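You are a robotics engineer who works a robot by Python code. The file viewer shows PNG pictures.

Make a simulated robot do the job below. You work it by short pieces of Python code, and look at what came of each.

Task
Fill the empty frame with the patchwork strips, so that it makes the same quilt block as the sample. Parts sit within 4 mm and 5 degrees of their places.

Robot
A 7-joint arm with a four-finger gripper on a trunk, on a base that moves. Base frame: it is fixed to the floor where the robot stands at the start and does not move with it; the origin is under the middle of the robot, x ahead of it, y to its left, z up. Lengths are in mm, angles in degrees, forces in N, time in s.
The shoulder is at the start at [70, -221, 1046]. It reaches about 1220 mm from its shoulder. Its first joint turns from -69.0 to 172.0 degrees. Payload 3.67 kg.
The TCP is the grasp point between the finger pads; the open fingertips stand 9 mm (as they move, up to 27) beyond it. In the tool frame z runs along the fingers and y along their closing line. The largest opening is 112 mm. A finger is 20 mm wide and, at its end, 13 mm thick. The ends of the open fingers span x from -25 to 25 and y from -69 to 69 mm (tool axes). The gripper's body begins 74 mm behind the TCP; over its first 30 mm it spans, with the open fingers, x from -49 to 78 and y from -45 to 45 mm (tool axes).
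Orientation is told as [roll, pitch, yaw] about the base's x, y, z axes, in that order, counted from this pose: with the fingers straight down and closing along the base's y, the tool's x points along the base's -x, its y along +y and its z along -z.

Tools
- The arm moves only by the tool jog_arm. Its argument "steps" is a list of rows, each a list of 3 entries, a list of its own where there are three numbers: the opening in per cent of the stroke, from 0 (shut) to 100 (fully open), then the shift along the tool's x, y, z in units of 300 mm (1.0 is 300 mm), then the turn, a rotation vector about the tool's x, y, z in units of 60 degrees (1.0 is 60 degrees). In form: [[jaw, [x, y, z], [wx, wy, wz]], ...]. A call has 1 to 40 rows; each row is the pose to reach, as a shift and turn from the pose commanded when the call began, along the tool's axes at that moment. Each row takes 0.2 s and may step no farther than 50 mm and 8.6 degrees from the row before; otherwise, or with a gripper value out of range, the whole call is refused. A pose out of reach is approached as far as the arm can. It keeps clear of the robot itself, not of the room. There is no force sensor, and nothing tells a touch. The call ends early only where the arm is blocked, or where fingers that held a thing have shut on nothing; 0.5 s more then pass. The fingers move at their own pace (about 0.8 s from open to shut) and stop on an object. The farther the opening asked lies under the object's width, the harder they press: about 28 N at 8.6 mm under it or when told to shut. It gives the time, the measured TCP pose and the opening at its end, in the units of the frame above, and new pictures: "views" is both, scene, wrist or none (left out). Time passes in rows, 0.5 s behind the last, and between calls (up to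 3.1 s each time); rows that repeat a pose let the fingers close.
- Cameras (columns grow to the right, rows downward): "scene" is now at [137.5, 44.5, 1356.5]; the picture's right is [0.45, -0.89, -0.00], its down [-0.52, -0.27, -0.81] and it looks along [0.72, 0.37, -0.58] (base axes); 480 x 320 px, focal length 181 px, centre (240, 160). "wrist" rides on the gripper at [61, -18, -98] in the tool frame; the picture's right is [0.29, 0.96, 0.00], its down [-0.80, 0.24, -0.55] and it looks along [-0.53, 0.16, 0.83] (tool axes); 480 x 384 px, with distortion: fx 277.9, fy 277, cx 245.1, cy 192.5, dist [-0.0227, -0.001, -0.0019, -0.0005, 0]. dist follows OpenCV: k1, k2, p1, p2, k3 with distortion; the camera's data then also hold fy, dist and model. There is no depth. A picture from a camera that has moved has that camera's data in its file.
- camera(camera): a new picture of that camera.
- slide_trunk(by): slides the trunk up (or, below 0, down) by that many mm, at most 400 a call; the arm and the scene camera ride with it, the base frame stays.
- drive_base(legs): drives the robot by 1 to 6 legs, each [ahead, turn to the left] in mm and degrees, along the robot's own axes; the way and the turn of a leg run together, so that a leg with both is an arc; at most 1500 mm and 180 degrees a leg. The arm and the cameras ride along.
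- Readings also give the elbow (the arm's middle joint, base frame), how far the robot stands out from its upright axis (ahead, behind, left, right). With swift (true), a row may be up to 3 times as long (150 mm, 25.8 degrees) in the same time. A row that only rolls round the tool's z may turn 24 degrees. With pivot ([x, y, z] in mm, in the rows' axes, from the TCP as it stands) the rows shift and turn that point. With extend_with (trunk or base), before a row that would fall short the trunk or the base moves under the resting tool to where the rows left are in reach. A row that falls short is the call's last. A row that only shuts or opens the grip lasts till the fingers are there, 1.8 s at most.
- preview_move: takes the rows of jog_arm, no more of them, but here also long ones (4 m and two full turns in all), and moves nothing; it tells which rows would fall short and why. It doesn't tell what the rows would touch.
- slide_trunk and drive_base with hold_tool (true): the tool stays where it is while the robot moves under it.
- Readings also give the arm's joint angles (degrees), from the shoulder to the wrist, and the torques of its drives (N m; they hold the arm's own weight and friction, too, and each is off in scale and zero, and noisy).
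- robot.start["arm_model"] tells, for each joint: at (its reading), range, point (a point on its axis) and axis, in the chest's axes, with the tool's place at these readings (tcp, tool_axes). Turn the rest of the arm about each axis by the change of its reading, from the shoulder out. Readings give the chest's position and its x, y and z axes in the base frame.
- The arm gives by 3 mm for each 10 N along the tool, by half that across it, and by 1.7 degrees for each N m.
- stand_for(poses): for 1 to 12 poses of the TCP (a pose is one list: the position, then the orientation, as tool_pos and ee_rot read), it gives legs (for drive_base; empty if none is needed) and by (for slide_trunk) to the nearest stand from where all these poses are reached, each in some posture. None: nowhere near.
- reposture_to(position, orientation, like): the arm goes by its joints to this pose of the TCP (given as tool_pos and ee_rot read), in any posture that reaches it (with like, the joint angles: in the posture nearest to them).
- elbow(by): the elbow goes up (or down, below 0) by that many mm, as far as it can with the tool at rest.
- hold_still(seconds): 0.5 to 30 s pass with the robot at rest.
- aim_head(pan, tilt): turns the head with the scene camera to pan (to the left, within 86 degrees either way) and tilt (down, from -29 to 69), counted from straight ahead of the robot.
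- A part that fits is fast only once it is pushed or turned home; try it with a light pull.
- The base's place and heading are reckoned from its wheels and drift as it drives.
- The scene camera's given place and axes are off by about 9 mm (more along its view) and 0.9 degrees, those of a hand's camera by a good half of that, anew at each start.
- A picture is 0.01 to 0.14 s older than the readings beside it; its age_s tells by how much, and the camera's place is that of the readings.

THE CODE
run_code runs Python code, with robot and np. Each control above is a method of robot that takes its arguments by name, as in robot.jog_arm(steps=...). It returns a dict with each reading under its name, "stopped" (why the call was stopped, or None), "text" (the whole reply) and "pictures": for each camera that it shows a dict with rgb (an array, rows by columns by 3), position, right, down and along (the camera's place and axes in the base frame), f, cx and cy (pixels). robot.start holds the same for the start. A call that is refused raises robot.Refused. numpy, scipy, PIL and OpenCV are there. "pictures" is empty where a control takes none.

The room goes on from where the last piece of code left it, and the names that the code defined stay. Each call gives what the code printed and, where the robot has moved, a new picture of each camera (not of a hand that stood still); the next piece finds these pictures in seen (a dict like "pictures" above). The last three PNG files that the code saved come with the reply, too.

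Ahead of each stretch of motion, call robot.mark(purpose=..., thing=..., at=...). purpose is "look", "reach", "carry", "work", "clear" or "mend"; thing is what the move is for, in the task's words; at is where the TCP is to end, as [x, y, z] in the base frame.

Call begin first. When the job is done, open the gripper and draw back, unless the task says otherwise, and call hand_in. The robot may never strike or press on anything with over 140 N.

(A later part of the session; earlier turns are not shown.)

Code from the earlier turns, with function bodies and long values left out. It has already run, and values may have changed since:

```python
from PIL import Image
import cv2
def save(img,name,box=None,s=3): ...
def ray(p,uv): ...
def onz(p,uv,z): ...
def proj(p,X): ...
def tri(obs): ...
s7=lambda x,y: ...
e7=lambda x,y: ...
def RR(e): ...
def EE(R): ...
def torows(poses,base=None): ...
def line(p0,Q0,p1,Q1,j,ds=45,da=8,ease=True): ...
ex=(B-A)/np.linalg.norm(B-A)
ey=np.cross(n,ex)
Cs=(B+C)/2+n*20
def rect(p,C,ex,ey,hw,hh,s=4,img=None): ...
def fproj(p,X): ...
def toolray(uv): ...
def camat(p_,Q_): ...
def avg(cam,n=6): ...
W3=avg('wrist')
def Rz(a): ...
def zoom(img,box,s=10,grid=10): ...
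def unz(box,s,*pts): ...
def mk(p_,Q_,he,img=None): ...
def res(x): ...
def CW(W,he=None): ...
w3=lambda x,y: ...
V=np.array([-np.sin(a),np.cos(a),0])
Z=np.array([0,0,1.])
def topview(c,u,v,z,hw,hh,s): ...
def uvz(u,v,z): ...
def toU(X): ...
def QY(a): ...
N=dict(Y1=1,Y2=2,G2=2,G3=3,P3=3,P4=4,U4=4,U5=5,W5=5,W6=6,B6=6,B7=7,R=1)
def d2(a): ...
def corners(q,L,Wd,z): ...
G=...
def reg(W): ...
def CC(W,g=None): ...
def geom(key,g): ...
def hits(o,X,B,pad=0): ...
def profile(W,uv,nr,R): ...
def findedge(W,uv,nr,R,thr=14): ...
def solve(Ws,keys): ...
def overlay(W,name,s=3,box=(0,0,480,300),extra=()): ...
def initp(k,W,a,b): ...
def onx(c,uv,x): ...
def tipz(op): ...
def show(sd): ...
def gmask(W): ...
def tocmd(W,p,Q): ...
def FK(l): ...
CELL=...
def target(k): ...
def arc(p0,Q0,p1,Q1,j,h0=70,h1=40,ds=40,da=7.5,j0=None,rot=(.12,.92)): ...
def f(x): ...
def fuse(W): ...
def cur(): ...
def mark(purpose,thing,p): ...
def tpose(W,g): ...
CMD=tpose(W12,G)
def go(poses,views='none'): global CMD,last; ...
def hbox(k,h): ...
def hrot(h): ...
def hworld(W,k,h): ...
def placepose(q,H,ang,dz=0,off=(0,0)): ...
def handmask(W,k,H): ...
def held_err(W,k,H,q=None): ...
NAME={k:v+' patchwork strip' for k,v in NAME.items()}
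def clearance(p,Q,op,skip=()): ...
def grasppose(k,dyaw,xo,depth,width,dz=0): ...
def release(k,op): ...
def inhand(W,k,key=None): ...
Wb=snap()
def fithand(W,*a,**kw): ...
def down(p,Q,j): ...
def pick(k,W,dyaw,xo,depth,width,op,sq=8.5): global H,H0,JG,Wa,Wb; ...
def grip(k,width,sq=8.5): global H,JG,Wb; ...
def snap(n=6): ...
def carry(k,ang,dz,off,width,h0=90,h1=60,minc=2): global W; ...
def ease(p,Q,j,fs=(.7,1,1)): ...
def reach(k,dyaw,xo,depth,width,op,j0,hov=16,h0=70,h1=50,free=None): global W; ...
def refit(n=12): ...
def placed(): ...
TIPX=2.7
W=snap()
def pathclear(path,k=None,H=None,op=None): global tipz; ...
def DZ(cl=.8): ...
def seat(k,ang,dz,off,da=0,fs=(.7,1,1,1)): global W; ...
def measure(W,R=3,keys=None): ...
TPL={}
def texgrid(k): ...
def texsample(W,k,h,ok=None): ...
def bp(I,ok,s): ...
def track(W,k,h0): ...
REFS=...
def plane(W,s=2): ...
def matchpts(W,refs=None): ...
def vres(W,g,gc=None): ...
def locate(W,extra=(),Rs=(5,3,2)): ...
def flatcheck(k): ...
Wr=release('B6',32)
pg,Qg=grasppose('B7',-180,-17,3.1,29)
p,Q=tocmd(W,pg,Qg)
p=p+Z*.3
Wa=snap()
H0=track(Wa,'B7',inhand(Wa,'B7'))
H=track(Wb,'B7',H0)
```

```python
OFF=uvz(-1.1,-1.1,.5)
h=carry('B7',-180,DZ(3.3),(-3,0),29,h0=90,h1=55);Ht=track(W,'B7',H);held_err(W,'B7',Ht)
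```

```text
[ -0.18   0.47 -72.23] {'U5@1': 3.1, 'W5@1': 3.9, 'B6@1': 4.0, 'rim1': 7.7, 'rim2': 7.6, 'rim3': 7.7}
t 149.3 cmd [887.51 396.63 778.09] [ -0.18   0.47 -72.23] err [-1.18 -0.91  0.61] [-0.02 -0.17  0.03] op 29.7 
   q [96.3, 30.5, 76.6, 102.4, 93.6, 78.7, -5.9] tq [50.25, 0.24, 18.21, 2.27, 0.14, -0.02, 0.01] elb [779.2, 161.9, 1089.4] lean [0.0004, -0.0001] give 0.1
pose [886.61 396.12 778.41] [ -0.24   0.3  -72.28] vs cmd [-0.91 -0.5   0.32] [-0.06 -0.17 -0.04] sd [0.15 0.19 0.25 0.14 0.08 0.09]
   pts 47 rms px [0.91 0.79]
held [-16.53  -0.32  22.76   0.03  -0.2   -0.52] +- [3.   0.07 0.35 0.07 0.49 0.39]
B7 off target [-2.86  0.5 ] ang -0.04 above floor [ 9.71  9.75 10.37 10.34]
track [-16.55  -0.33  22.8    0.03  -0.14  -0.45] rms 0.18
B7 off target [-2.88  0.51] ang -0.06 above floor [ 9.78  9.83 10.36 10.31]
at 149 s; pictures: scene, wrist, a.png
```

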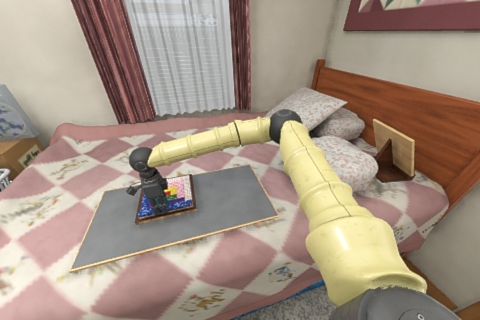

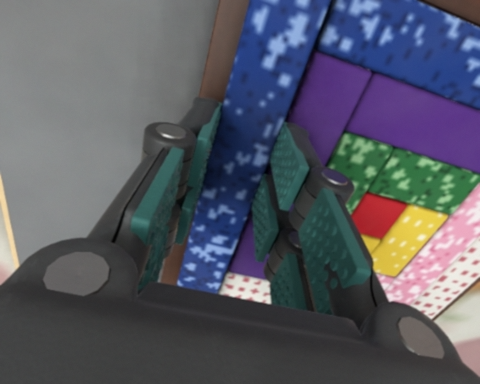

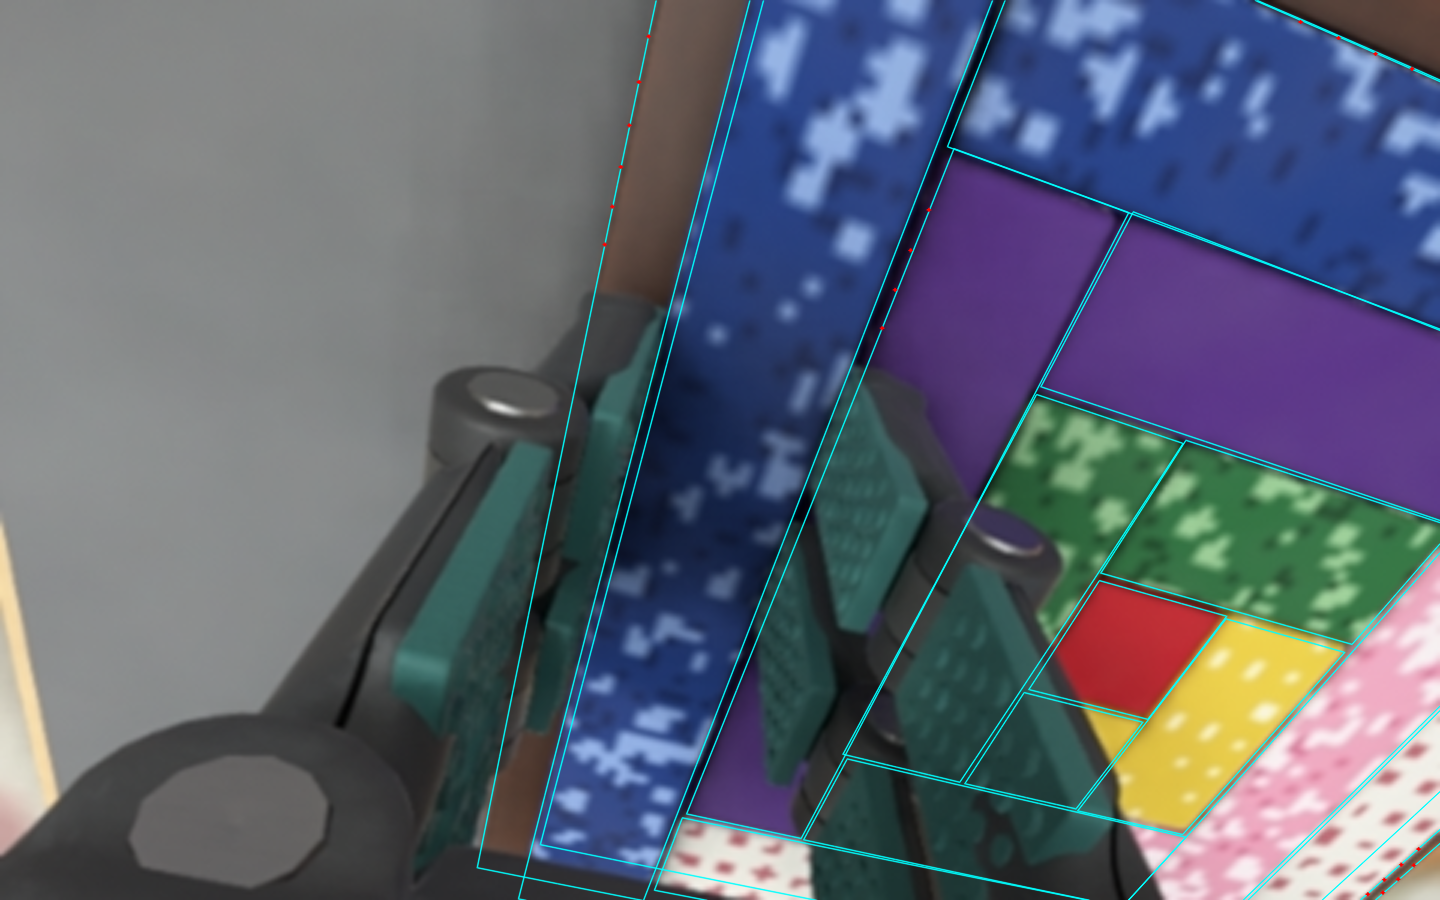

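```python
H=(H+Ht)/2;JG=26.5;seat('B7',-180,DZ(.7),(.4,.15),fs=(.7,1,1,1,1));print(track(W,'B7',H)-H)
```

```text
t 150.4 cmd [890.72 396.18 775.66] [ -0.1    0.63 -72.18] err [-0.49  0.67  1.74] [-0.1   0.27 -0.02] op 29.7 
   q [96.1, 30.6, 76.6, 102.1, 93.3, 78.1, -6.2] tq [47.49, 0.22, 19.21, 1.42, 0.17, 0.02, -0.13] elb [780.4, 166.1, 1088.4] lean [0.0003, -0.0002] give 0.8
pose [889.66 396.28 776.06] [ -0.11   0.85 -72.26] vs cmd [-1.06  0.1   0.4 ] [-0.02  0.22 -0.08] sd [0.16 0.19 0.25 0.14 0.08 0.09]
   pts 44 rms px [0.73 0.81]
B7 off target [0.27 0.98] ang -0.03 above floor [8.28 8.25 6.82 6.84]
tips above neighbours 0.91
track [-16.56  -0.33  22.8    0.03  -0.1   -0.45] rms 0.18
[-0.   -0.   -0.02  0.01  0.06  0.01]
at 150 s; pictures: scene, wrist, a.png
```

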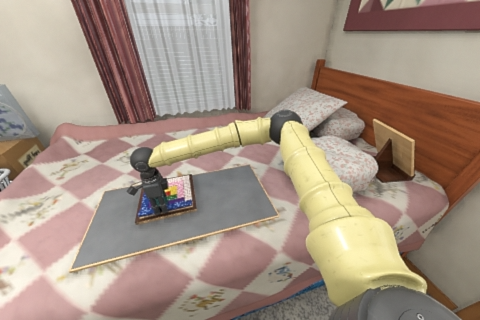

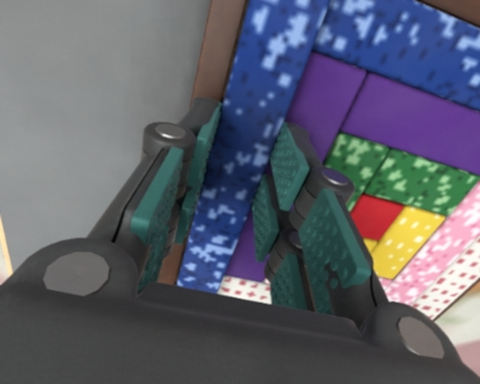

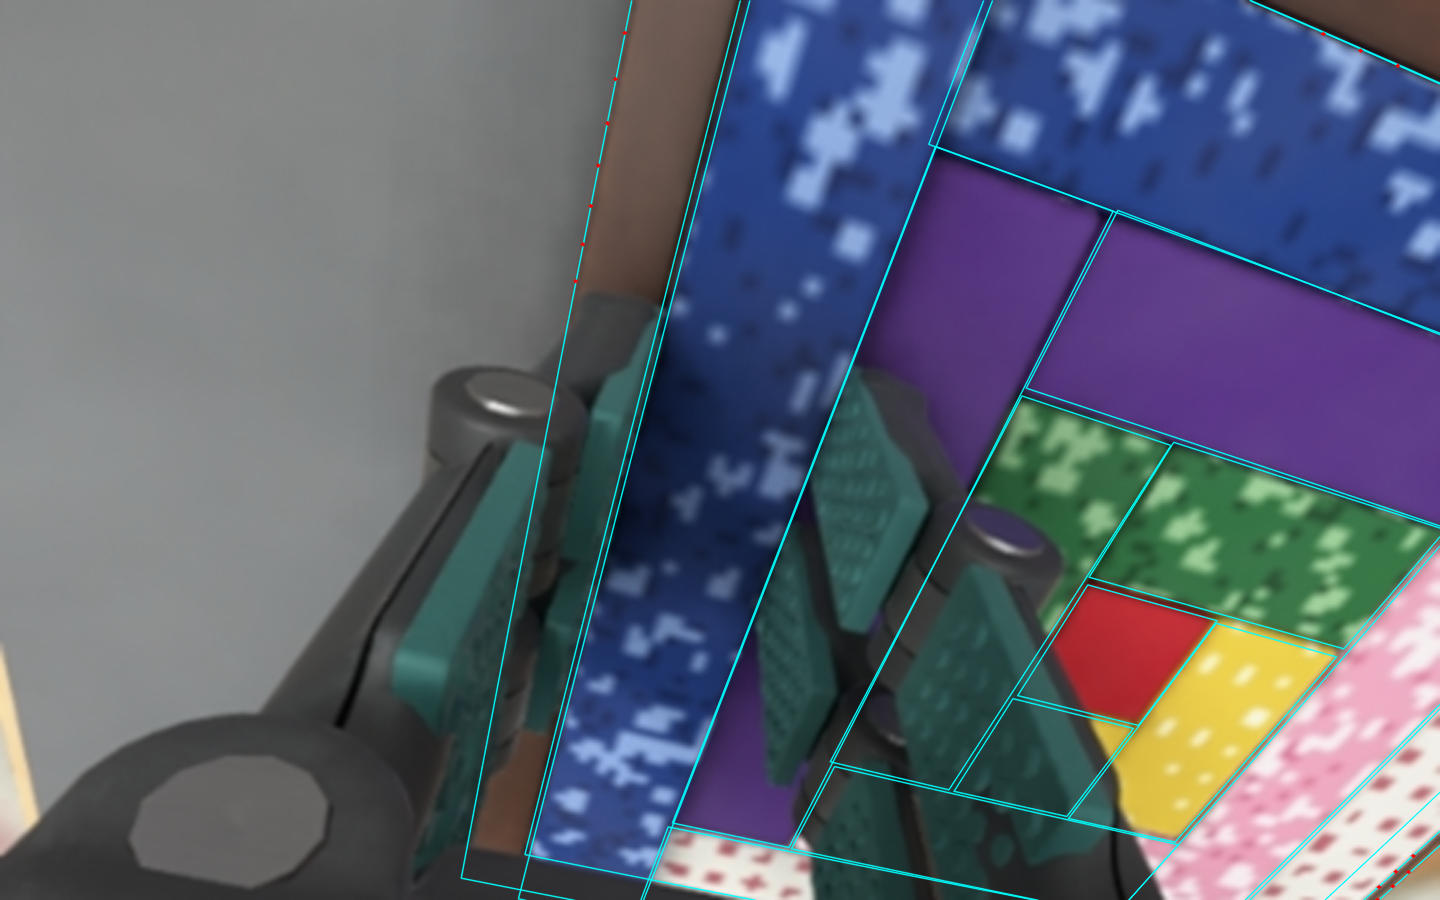

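```python
go(ease(CMD[0]-.7*V,CMD[1],JG,(1,1,1)));W=snap();handmask(W,'B7',H);locate(W,(),(4,2));held_err(W,'B7',H);print(tpose(W,G)[0][2]-27-TIPX-G['zf'][0]-G['T'][0])
```

```text
t 151.1 cmd [890.72 395.48 775.66] [ -0.1    0.63 -72.18] err [-2.17 -0.74  0.54] [-0.1   0.27 -0.02] op 29.7 
   q [96.1, 30.8, 76.6, 102.2, 93.3, 78.1, -6.2] tq [49.12, -0.8, 19.6, 1.41, 0.25, 0.1, -0.14] elb [780.6, 158.1, 1089.3] lean [0.0004, -0.0002] give -0.5
pose [889.55 395.1  775.6 ] [ -0.08   0.85 -72.24] vs cmd [-1.16 -0.38 -0.06] [ 0.02  0.22 -0.06] sd [0.16 0.19 0.25 0.14 0.08 0.09]
   pts 45 rms px [0.73 0.81]
B7 off target [ 0.19 -0.2 ] ang -0.01 above floor [7.82 7.78 6.35 6.4 ]
0.447395603477311
at 151 s; pictures: scene, wrist
```

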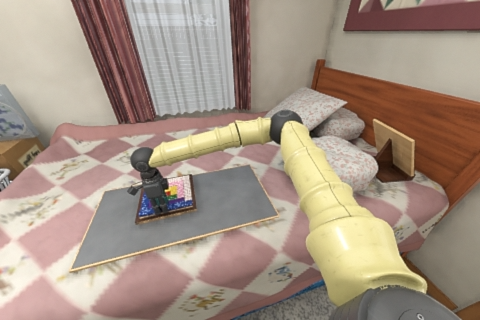

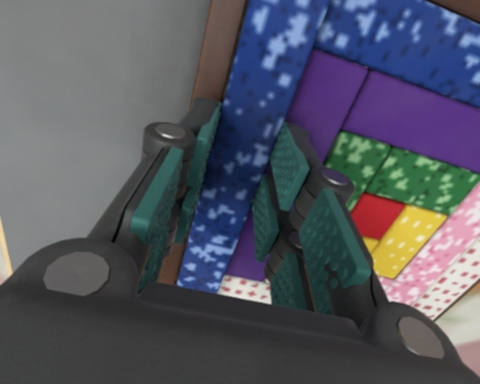

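```python
Wr=release('B7',32);flatcheck('B7');overlay(Wr,'a.png')
```

```text
t 152.0 cmd [890.72 395.48 775.66] [ -0.1    0.63 -72.18] err [-1.85 -0.73  0.84] [-0.1   0.27 -0.02] op 32.0 
   q [96.1, 30.8, 76.6, 102.3, 93.3, 78.1, -6.2] tq [48.93, -0.67, 18.01, 1.75, 0.0, -0.01, -0.05] elb [780.6, 158.1, 1089.3] lean [0.0003, -0.0002] give -0.1
pose [889.12 394.93 776.13] [ -0.09   0.85 -72.25] vs cmd [-1.59 -0.55  0.47] [ 0.01  0.22 -0.06] sd [0.16 0.19 0.25 0.14 0.08 0.09]
   pts 46 rms px [0.71 0.8 ]
B7 placed off [ 0.13 -0.   -0.03]
track [-16.18   0.16  29.23   0.08  -0.2   -1.6 ] rms 0.16
B7 off target [ 0.23 -0.1 ] ang -0.08 above floor [-0.12 -0.18  2.55  2.6 ]
at 152 s; pictures: scene, wrist, a.png
```

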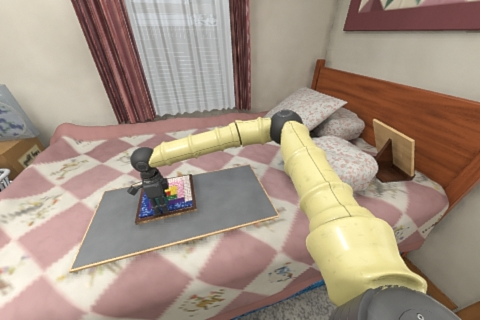

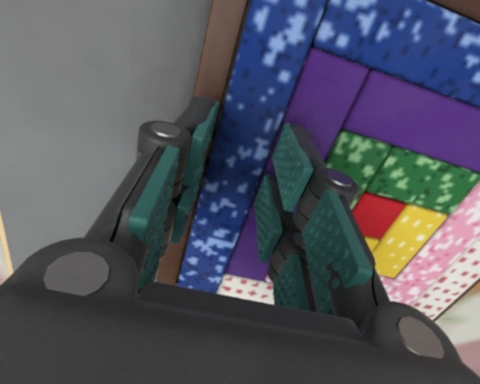

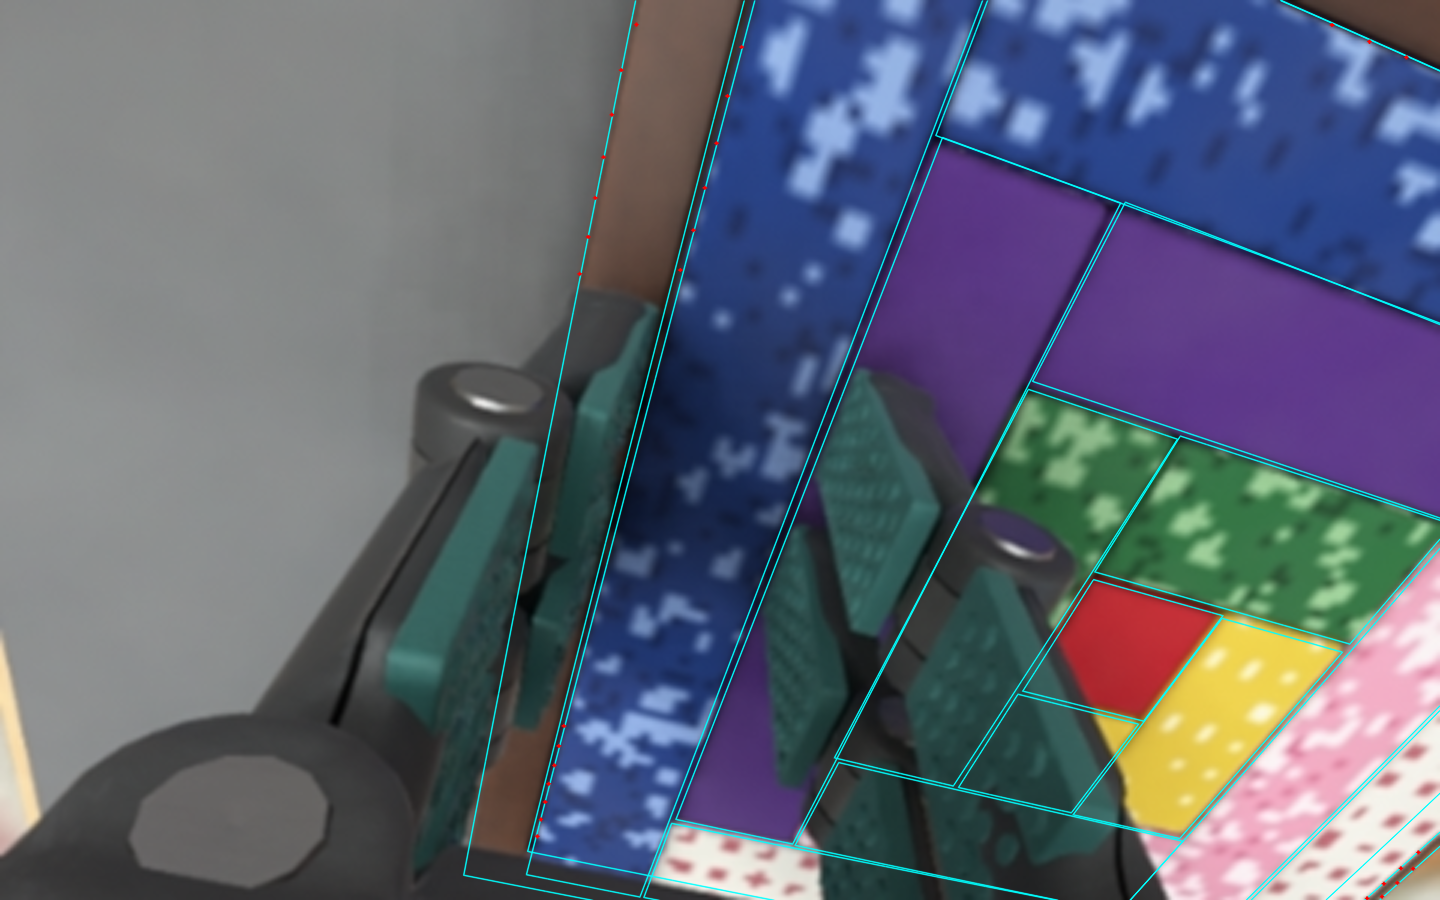

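```python
REFS.pop()
qt=target('B7');Fa=G['F'][2];Qm=QY(Fa-90)
def pushpose(s,hz): return uvz(qt[0],qt[1],G['zf'][0]+hz+27+TIPX)+d2(Fa+90)*(-104.5-25+s)-d2(Fa)*21
p=pushpose(-6,15)-OFF;path=arc(*CMD,p,Qm,32,h0=25,h1=8,ds=35);print(pathclear([(a+OFF,b,c) for a,b,c in path]))
mark('mend',NAME['B7'],pushpose(.5,5));go(path);Wm=snap()
st=Wm['state'];locate(Wm,(),(5,3,2));h=track(Wm,'B7',inhand(Wm,'B7','B7@1')+[0,0,-1.2,0,0,-.6]);held_err(Wm,'B7',h)
overlay(Wm,'a.png');Image.fromarray(zoom(Wm['rgb'],(180,40,480,240),4)).save('b.png')
```

```text
{'U5@1': 1.2, 'W5@1': 10.4, 'B7@1': 1.3, 'rim2': 9.0}
t 154.2 cmd [868.47 244.85 779.41] [  0.     0.   -72.25] err [-2.47 -1.1   1.09] [ 0.1  -0.1   0.15] op 32.0 
   q [98.3, 47.5, 74.5, 114.8, 91.0, 79.1, -10.2] tq [41.53, -2.4, 18.19, 2.13, 0.15, 0.12, -0.34] elb [767.4, 12.6, 1091.5] lean [0.0005, -0.0003] give 0.3
pose [866.76 243.9  781.14] [  0.22  -0.02 -72.14] vs cmd [-1.71 -0.95  1.73] [ 0.22 -0.02  0.11] sd [0.57 0.26 0.53 0.15 0.14 0.08]
track [136.1   22.71  33.93   0.74   4.35  -2.42] rms 0.45
B7 off target [0.23 0.34] ang -0.55 above floor [-3.73 -1.66  7.42  5.34]
at 154 s; pictures: scene, wrist, a.png, b.png
```

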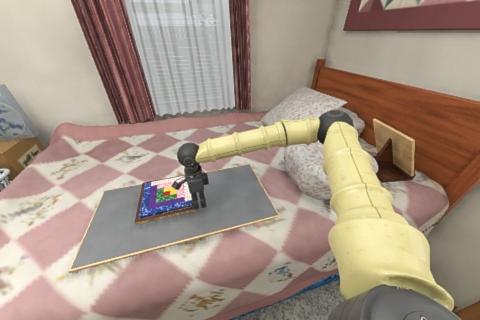

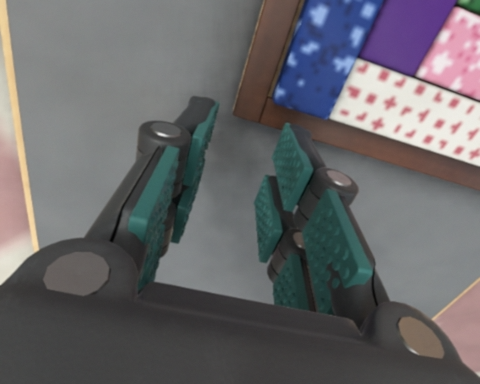

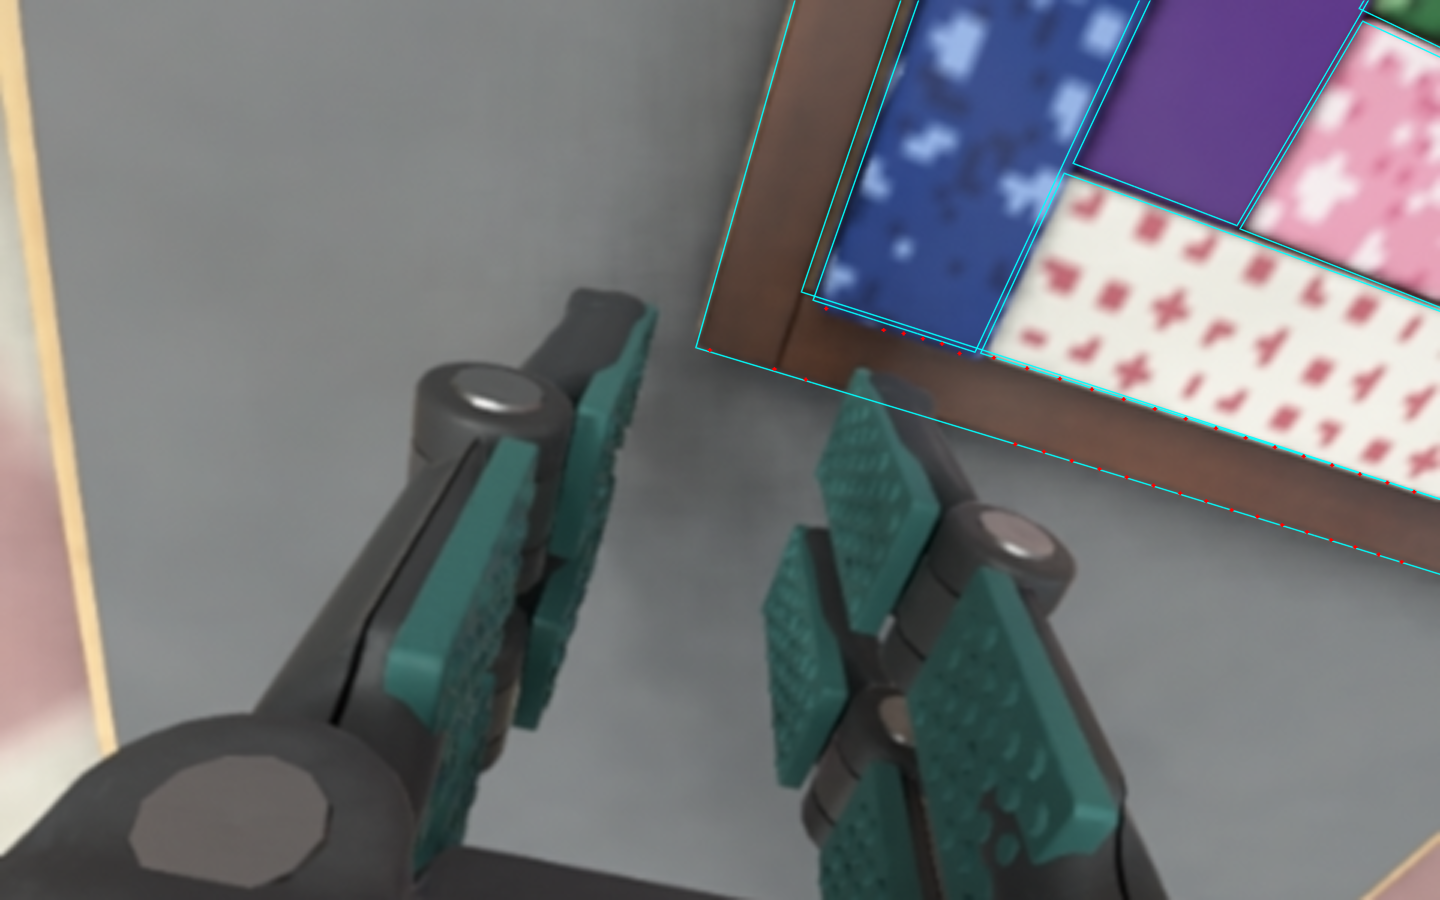

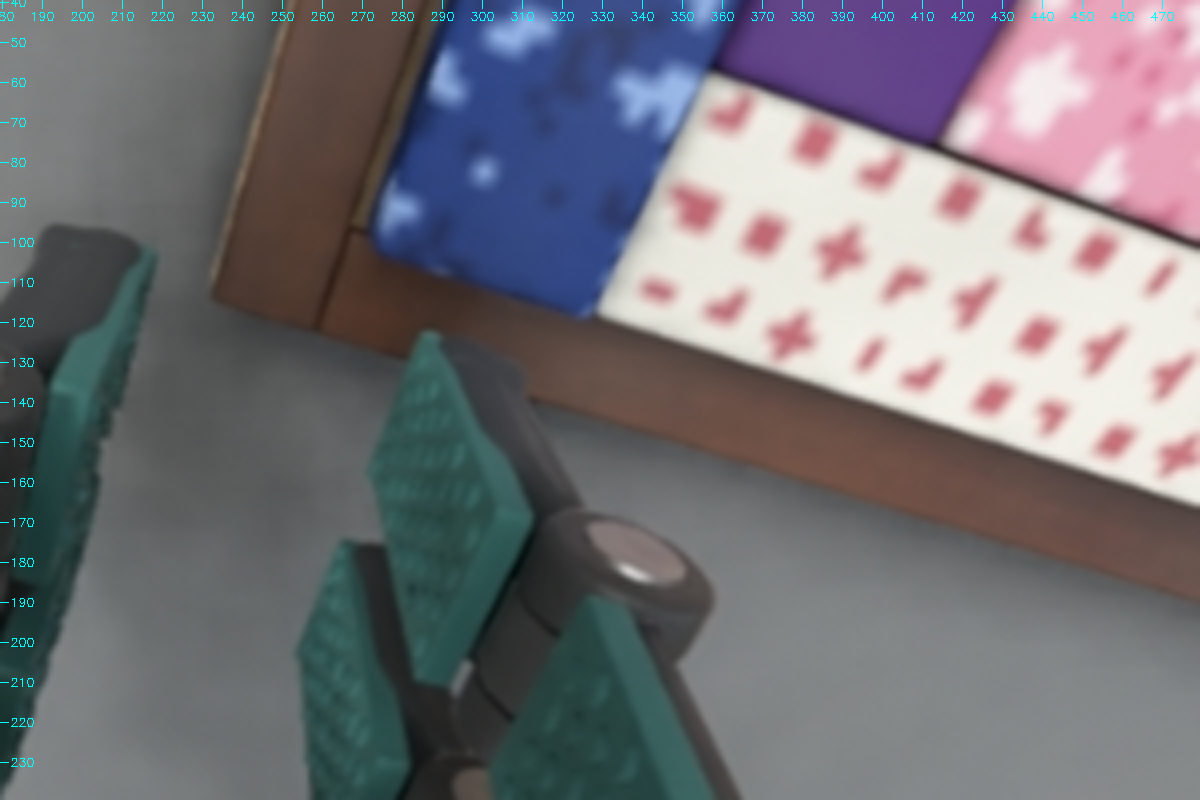

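```python
pa,Qa=tocmd(Wm,pushpose(-3,5),Qm);pb,_=tocmd(Wm,pushpose(.6,5),Qm)
go([(pa+Z*3,Qa,32),(pa,Qa,32),((pa+2*pb)/3,Qa,32),(pb,Qa,32),(pb,Qa,32)]);Wn=snap();locate(Wn,(),(5,3,2));print(toU(tpose(Wn,G)[0]-pushpose(0,0)))
overlay(Wn,'a.png')
c0=uvz(qt[0],qt[1],0)+d2(Fa+90)*-90+d2(Fa)*10;c0=toU(c0)
Image.fromarray(np.hstack([topview(CC(v),c0[0],c0[1],G['zf'][0]+G['T'][0],35,45,10) for v in(Wm,Wn)])).save('b.png')
```

```text
t 155.3 cmd [869.11 251.3  768.19] [ -0.22   0.02 -72.36] err [-2.75 -0.45  0.21] [-0.18  0.08  0.16] op 32.0 
   q [97.5, 46.5, 74.1, 113.9, 90.8, 78.3, -10.1] tq [42.27, -2.66, 17.39, 2.86, 0.11, -0.47, -0.04] elb [769.1, 21.1, 1090.6] lean [0.0004, -0.0004] give -0.4
pose [867.26 250.77 769.29] [ -0.24   0.11 -72.12] vs cmd [-1.86 -0.54  1.11] [-0.02  0.1   0.23] sd [0.38 0.16 0.44 0.14 0.14 0.09]
   pts 8 rms px [1.66 1.06]
[-0.14  1.01  4.38]
at 155 s; pictures: scene, wrist, a.png, b.png
```

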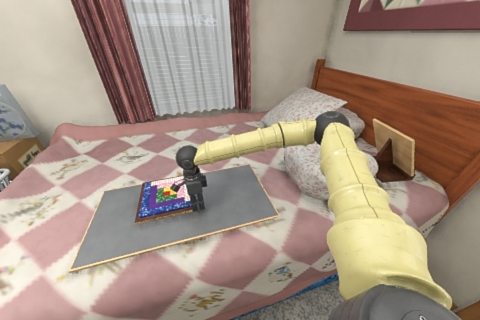

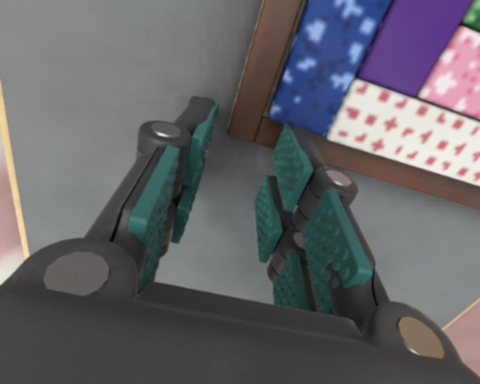

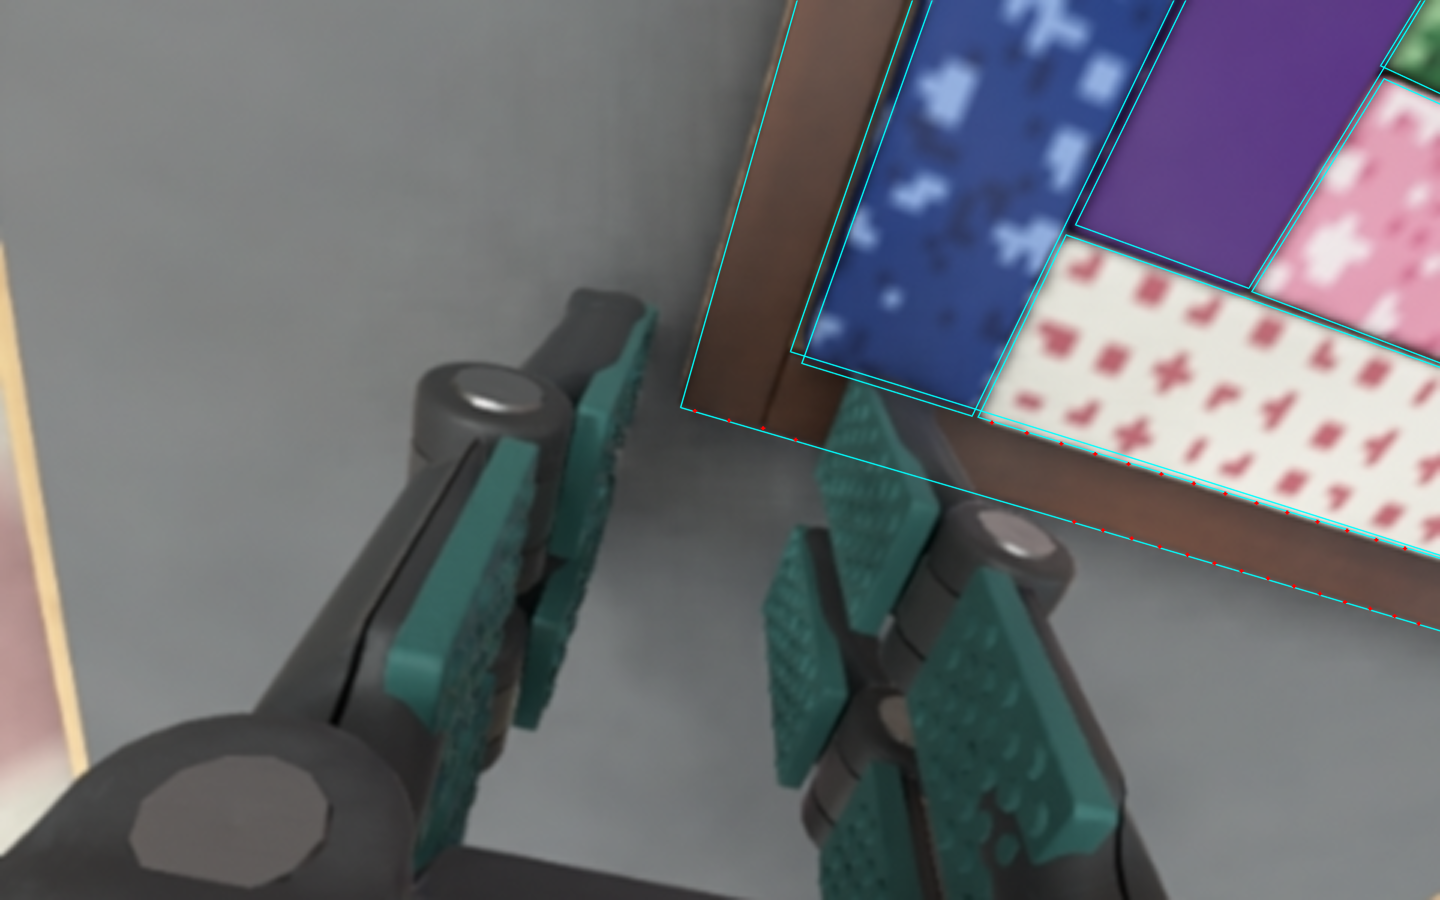

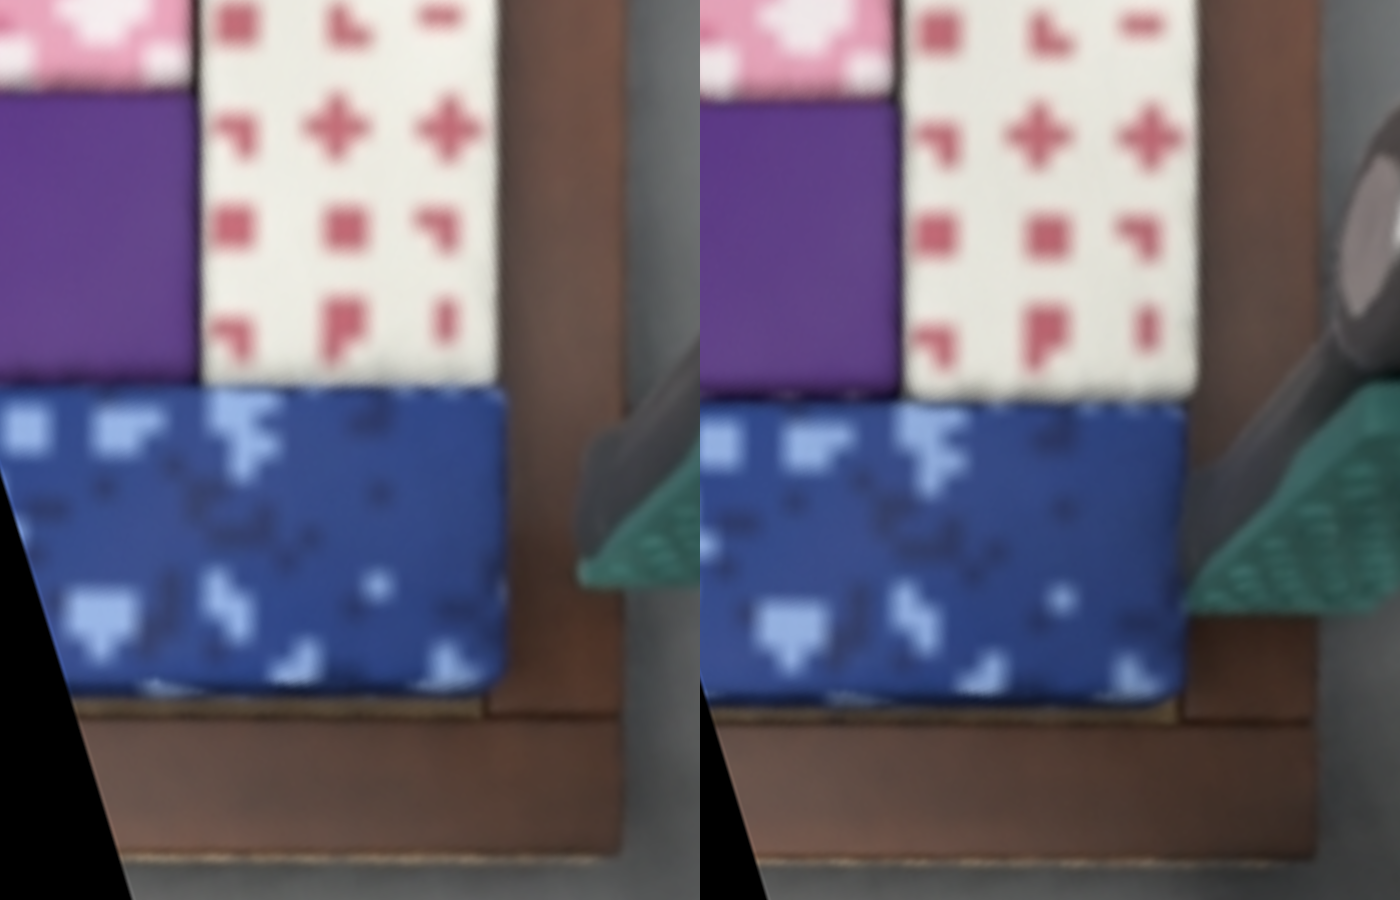

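```python
pe=uvz(975,440,950);mark('clear','frame',pe)
p1=CMD[0]-4*V+Z*1;path=[(p1,CMD[1],32),(p1-V+Z*12,CMD[1],32)]+arc(p1-V+Z*12,CMD[1],pe,Qm,112,h0=80,h1=-30,j0=32)[1:]
print(pathclear(path[1:]),robot.preview_move(steps=torows(path,CMD))['text'])
go(path);G['B7@1']=target('B7')+[.2,.7,0]
Wf=snap(10);locate(Wf,(),(5,3,2));overlay(Wf,'a.png')
F=G['F'];im=rect(CC(Wf),uvz(F[0],F[1],G['zf'][0]+G['T'][0]),-d2(F[2]+90),d2(F[2]),130,130,4)
sm=rect(W3,Cs-8*ex-6*ey,ex,ey,130,130,4)
Image.fromarray(cv2.resize(np.hstack([np.clip(sm*1.5,0,255).astype(np.uint8),im]),None,fx=.7,fy=.7,interpolation=cv2.INTER_AREA)).save('b.png')
for k,(a,b,an) in CELL.items():
    w_,h_=(N[k],1) if an else (1,N[k]);cv2.rectangle(im,(int((130+30*a-15*w_)*4),int((130-30*b-15*h_)*4)),(int((130+30*a+15*w_)*4),int((130-30*b+15*h_)*4)),(0,255,255),1)
Image.fromarray(im).save('c.png')
```

```text
{'W5@1': 5.9, 'B7@1': -1.0, 'rim2': 5.4, 'rim3': 2.3} every row is in reach
t 158.2 cmd [975. 440. 950.] [  0.     0.   -72.25] err [-3.45  1.04  1.9 ] [-0.3   0.1   0.05] op 112.3 
   q [105.1, 23.4, 81.8, 84.5, 104.2, 89.3, -16.8] tq [52.37, 0.35, 17.81, -1.51, -0.04, 0.01, -0.18] elb [763.4, 222.7, 1171.0] lean [0.0003, -0.0001] give 1.4
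pose [973.8  440.39 950.83] [ -0.24   0.06 -72.12] vs cmd [-1.2   0.39  0.83] [-0.24  0.06  0.13] sd [0.34 0.31 0.22 0.07 0.08 0.05]
   pts 192 rms px [0.51 0.57]
at 158 s; pictures: scene, wrist, a.png, b.png, c.png
```

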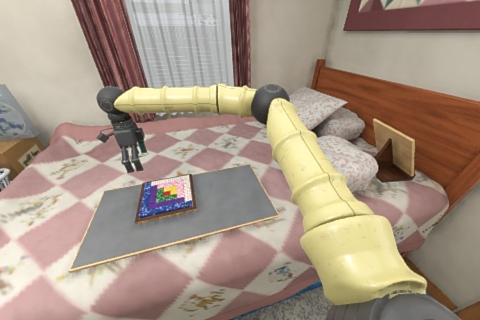

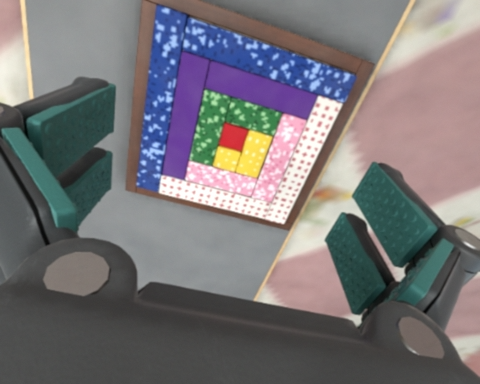

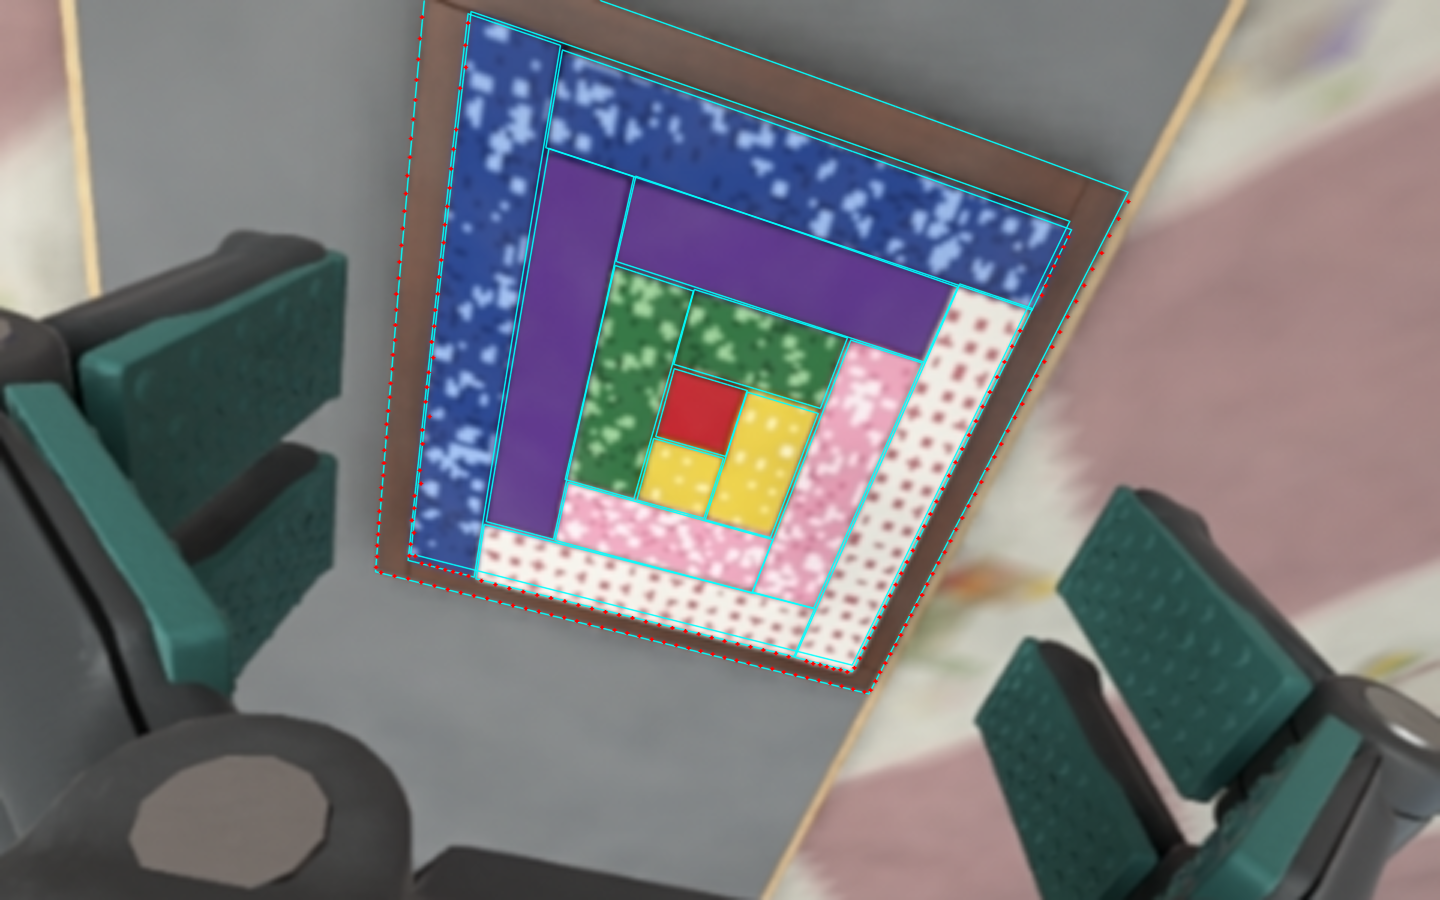

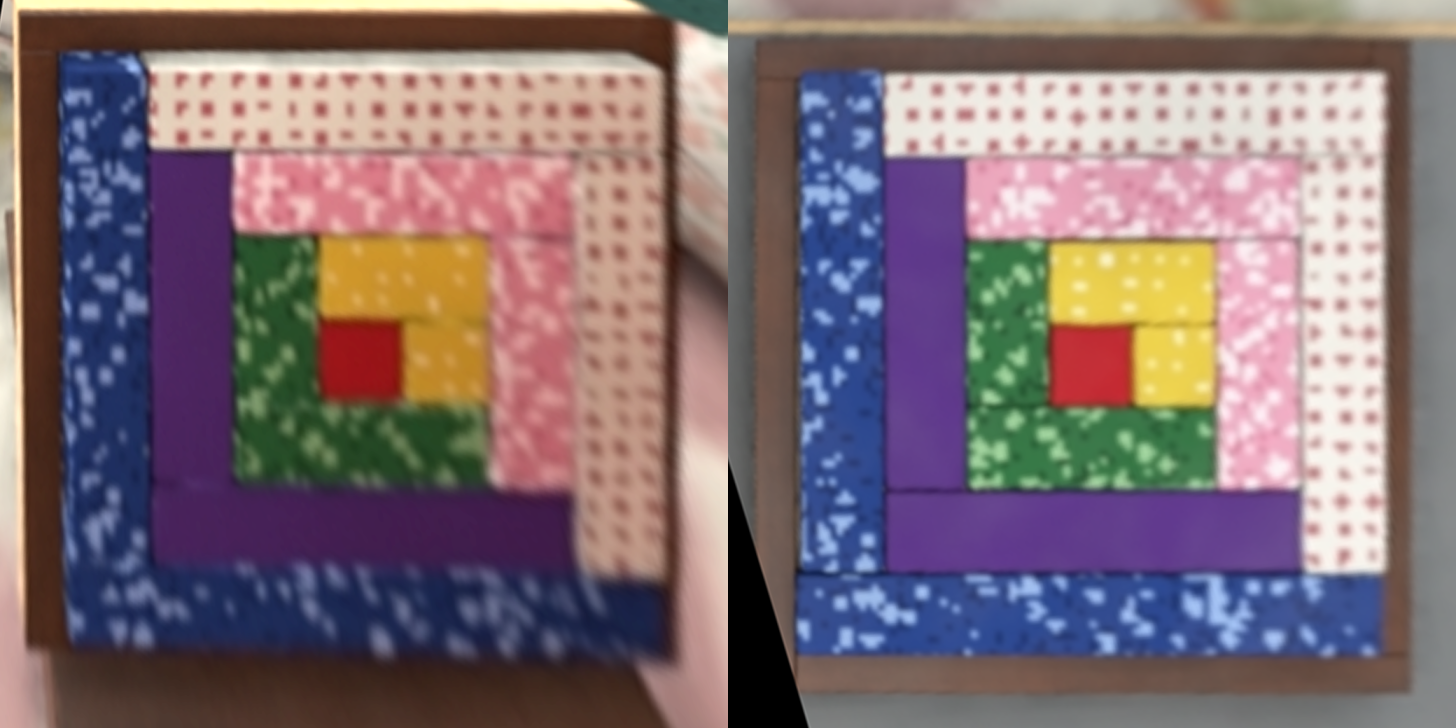

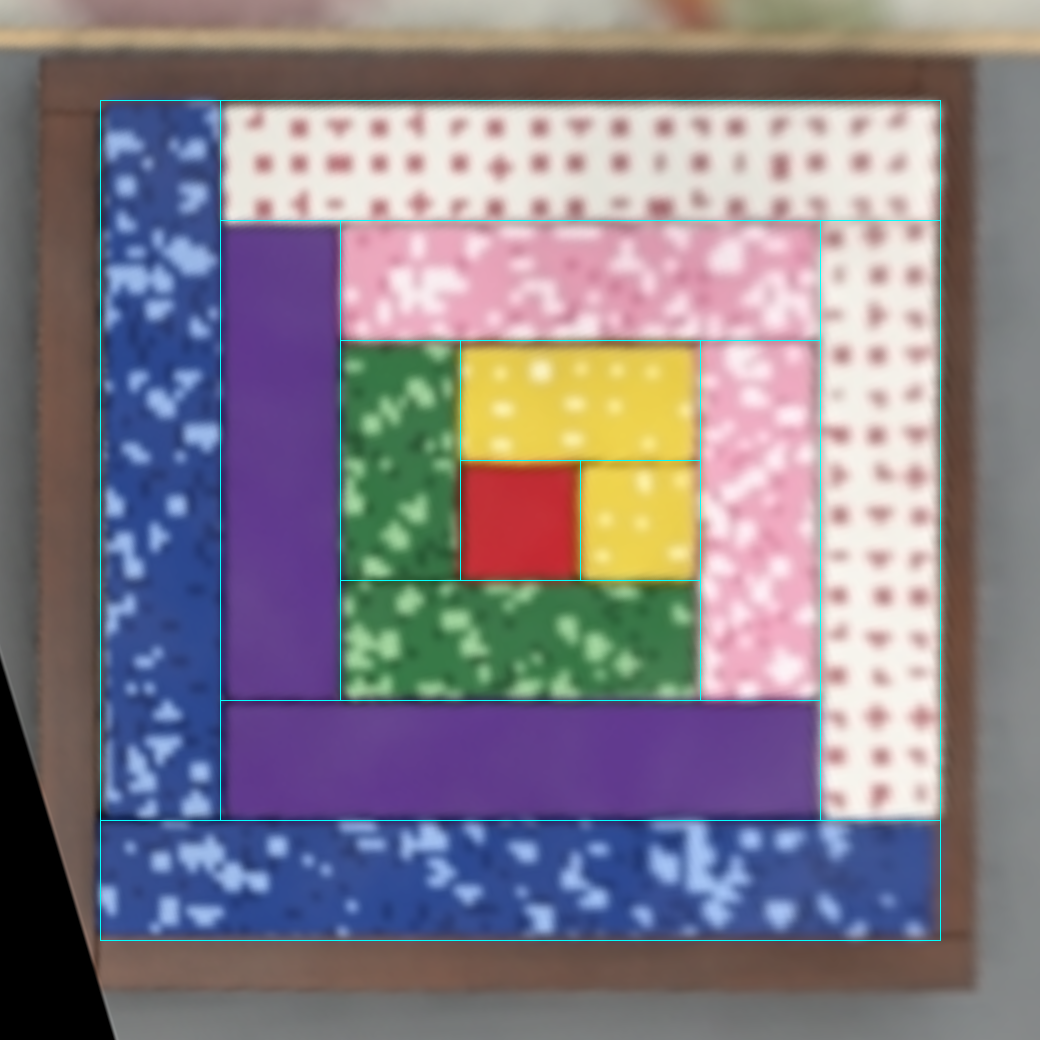

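```python
for k in('B7','B6','W6'):
    for flip in(0,180):
        h=track(Wf,k,inhand(Wf,k,k+'@1')+[0,0,0,flip,0,0]);held_err(Wf,k,h)
placed()
```

```text
track [-60.76 -83.9  206.49   0.17  -0.28  -0.19] rms 0.11
B7 off target [-0.02  0.83] ang -0.04 above floor [-1.07 -1.09 -0.6  -0.57]
track [-64.92 -86.81 206.51 180.79   1.13  -0.49] rms 1.27
B7 off target [-3.19 -3.37] ang -0.66 above floor [ 0.33 -0.36 -2.01 -1.32]
track [ 23.58  24.84 210.84  94.11   6.41  27.92] rms 1.29
B6 off target [2.35 0.23] ang -1.99 above floor [-23.89 -10.57  15.32   2.  ]
track [ 26.87  21.34 206.52 270.09  -0.09   0.45] rms 0.12
B6 off target [-0.02 -1.19] ang 0.04 above floor [-0.85 -1.1  -1.56 -1.3 ]
track [-77.4   96.04 206.13  -0.01  -0.1   -0.04] rms 0.18
W6 off target [-0.09 -0.38] ang 0.14 above floor [-1.23 -1.16 -1.23 -1.3 ]
track [-78.1   95.6  208.6  180.3   -0.54  -1.01] rms 0.66
W6 off target [-0.46 -1.25] ang -0.17 above floor [-2.28 -2.12 -5.1  -5.26]
Y1 [-0.6  -0.08 -0.06]; Y2 [-0.81 -0.63 -0.14]; G2 [-0.62  0.6  -0.11]; G3 [-0.35  0.21 -0.78]; P3 [ 0.37  0.   -0.4 ]; P4 [-0.36  0.1  -0.26]; U4 [ 0.45  0.21 -0.61]; U5 [ 0.77  0.61 -0.18]; W5 [-0.01  0.53  0.38]; W6 [-0.27  0.82 -0.08]; B6 [-0.02 -0.58 -0.12]; B7 [0.2 0.7 0. ];
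at 158 s; pictures: none, as the robot has not moved
```

Request:
hand_in()

```text
Handed in.
```

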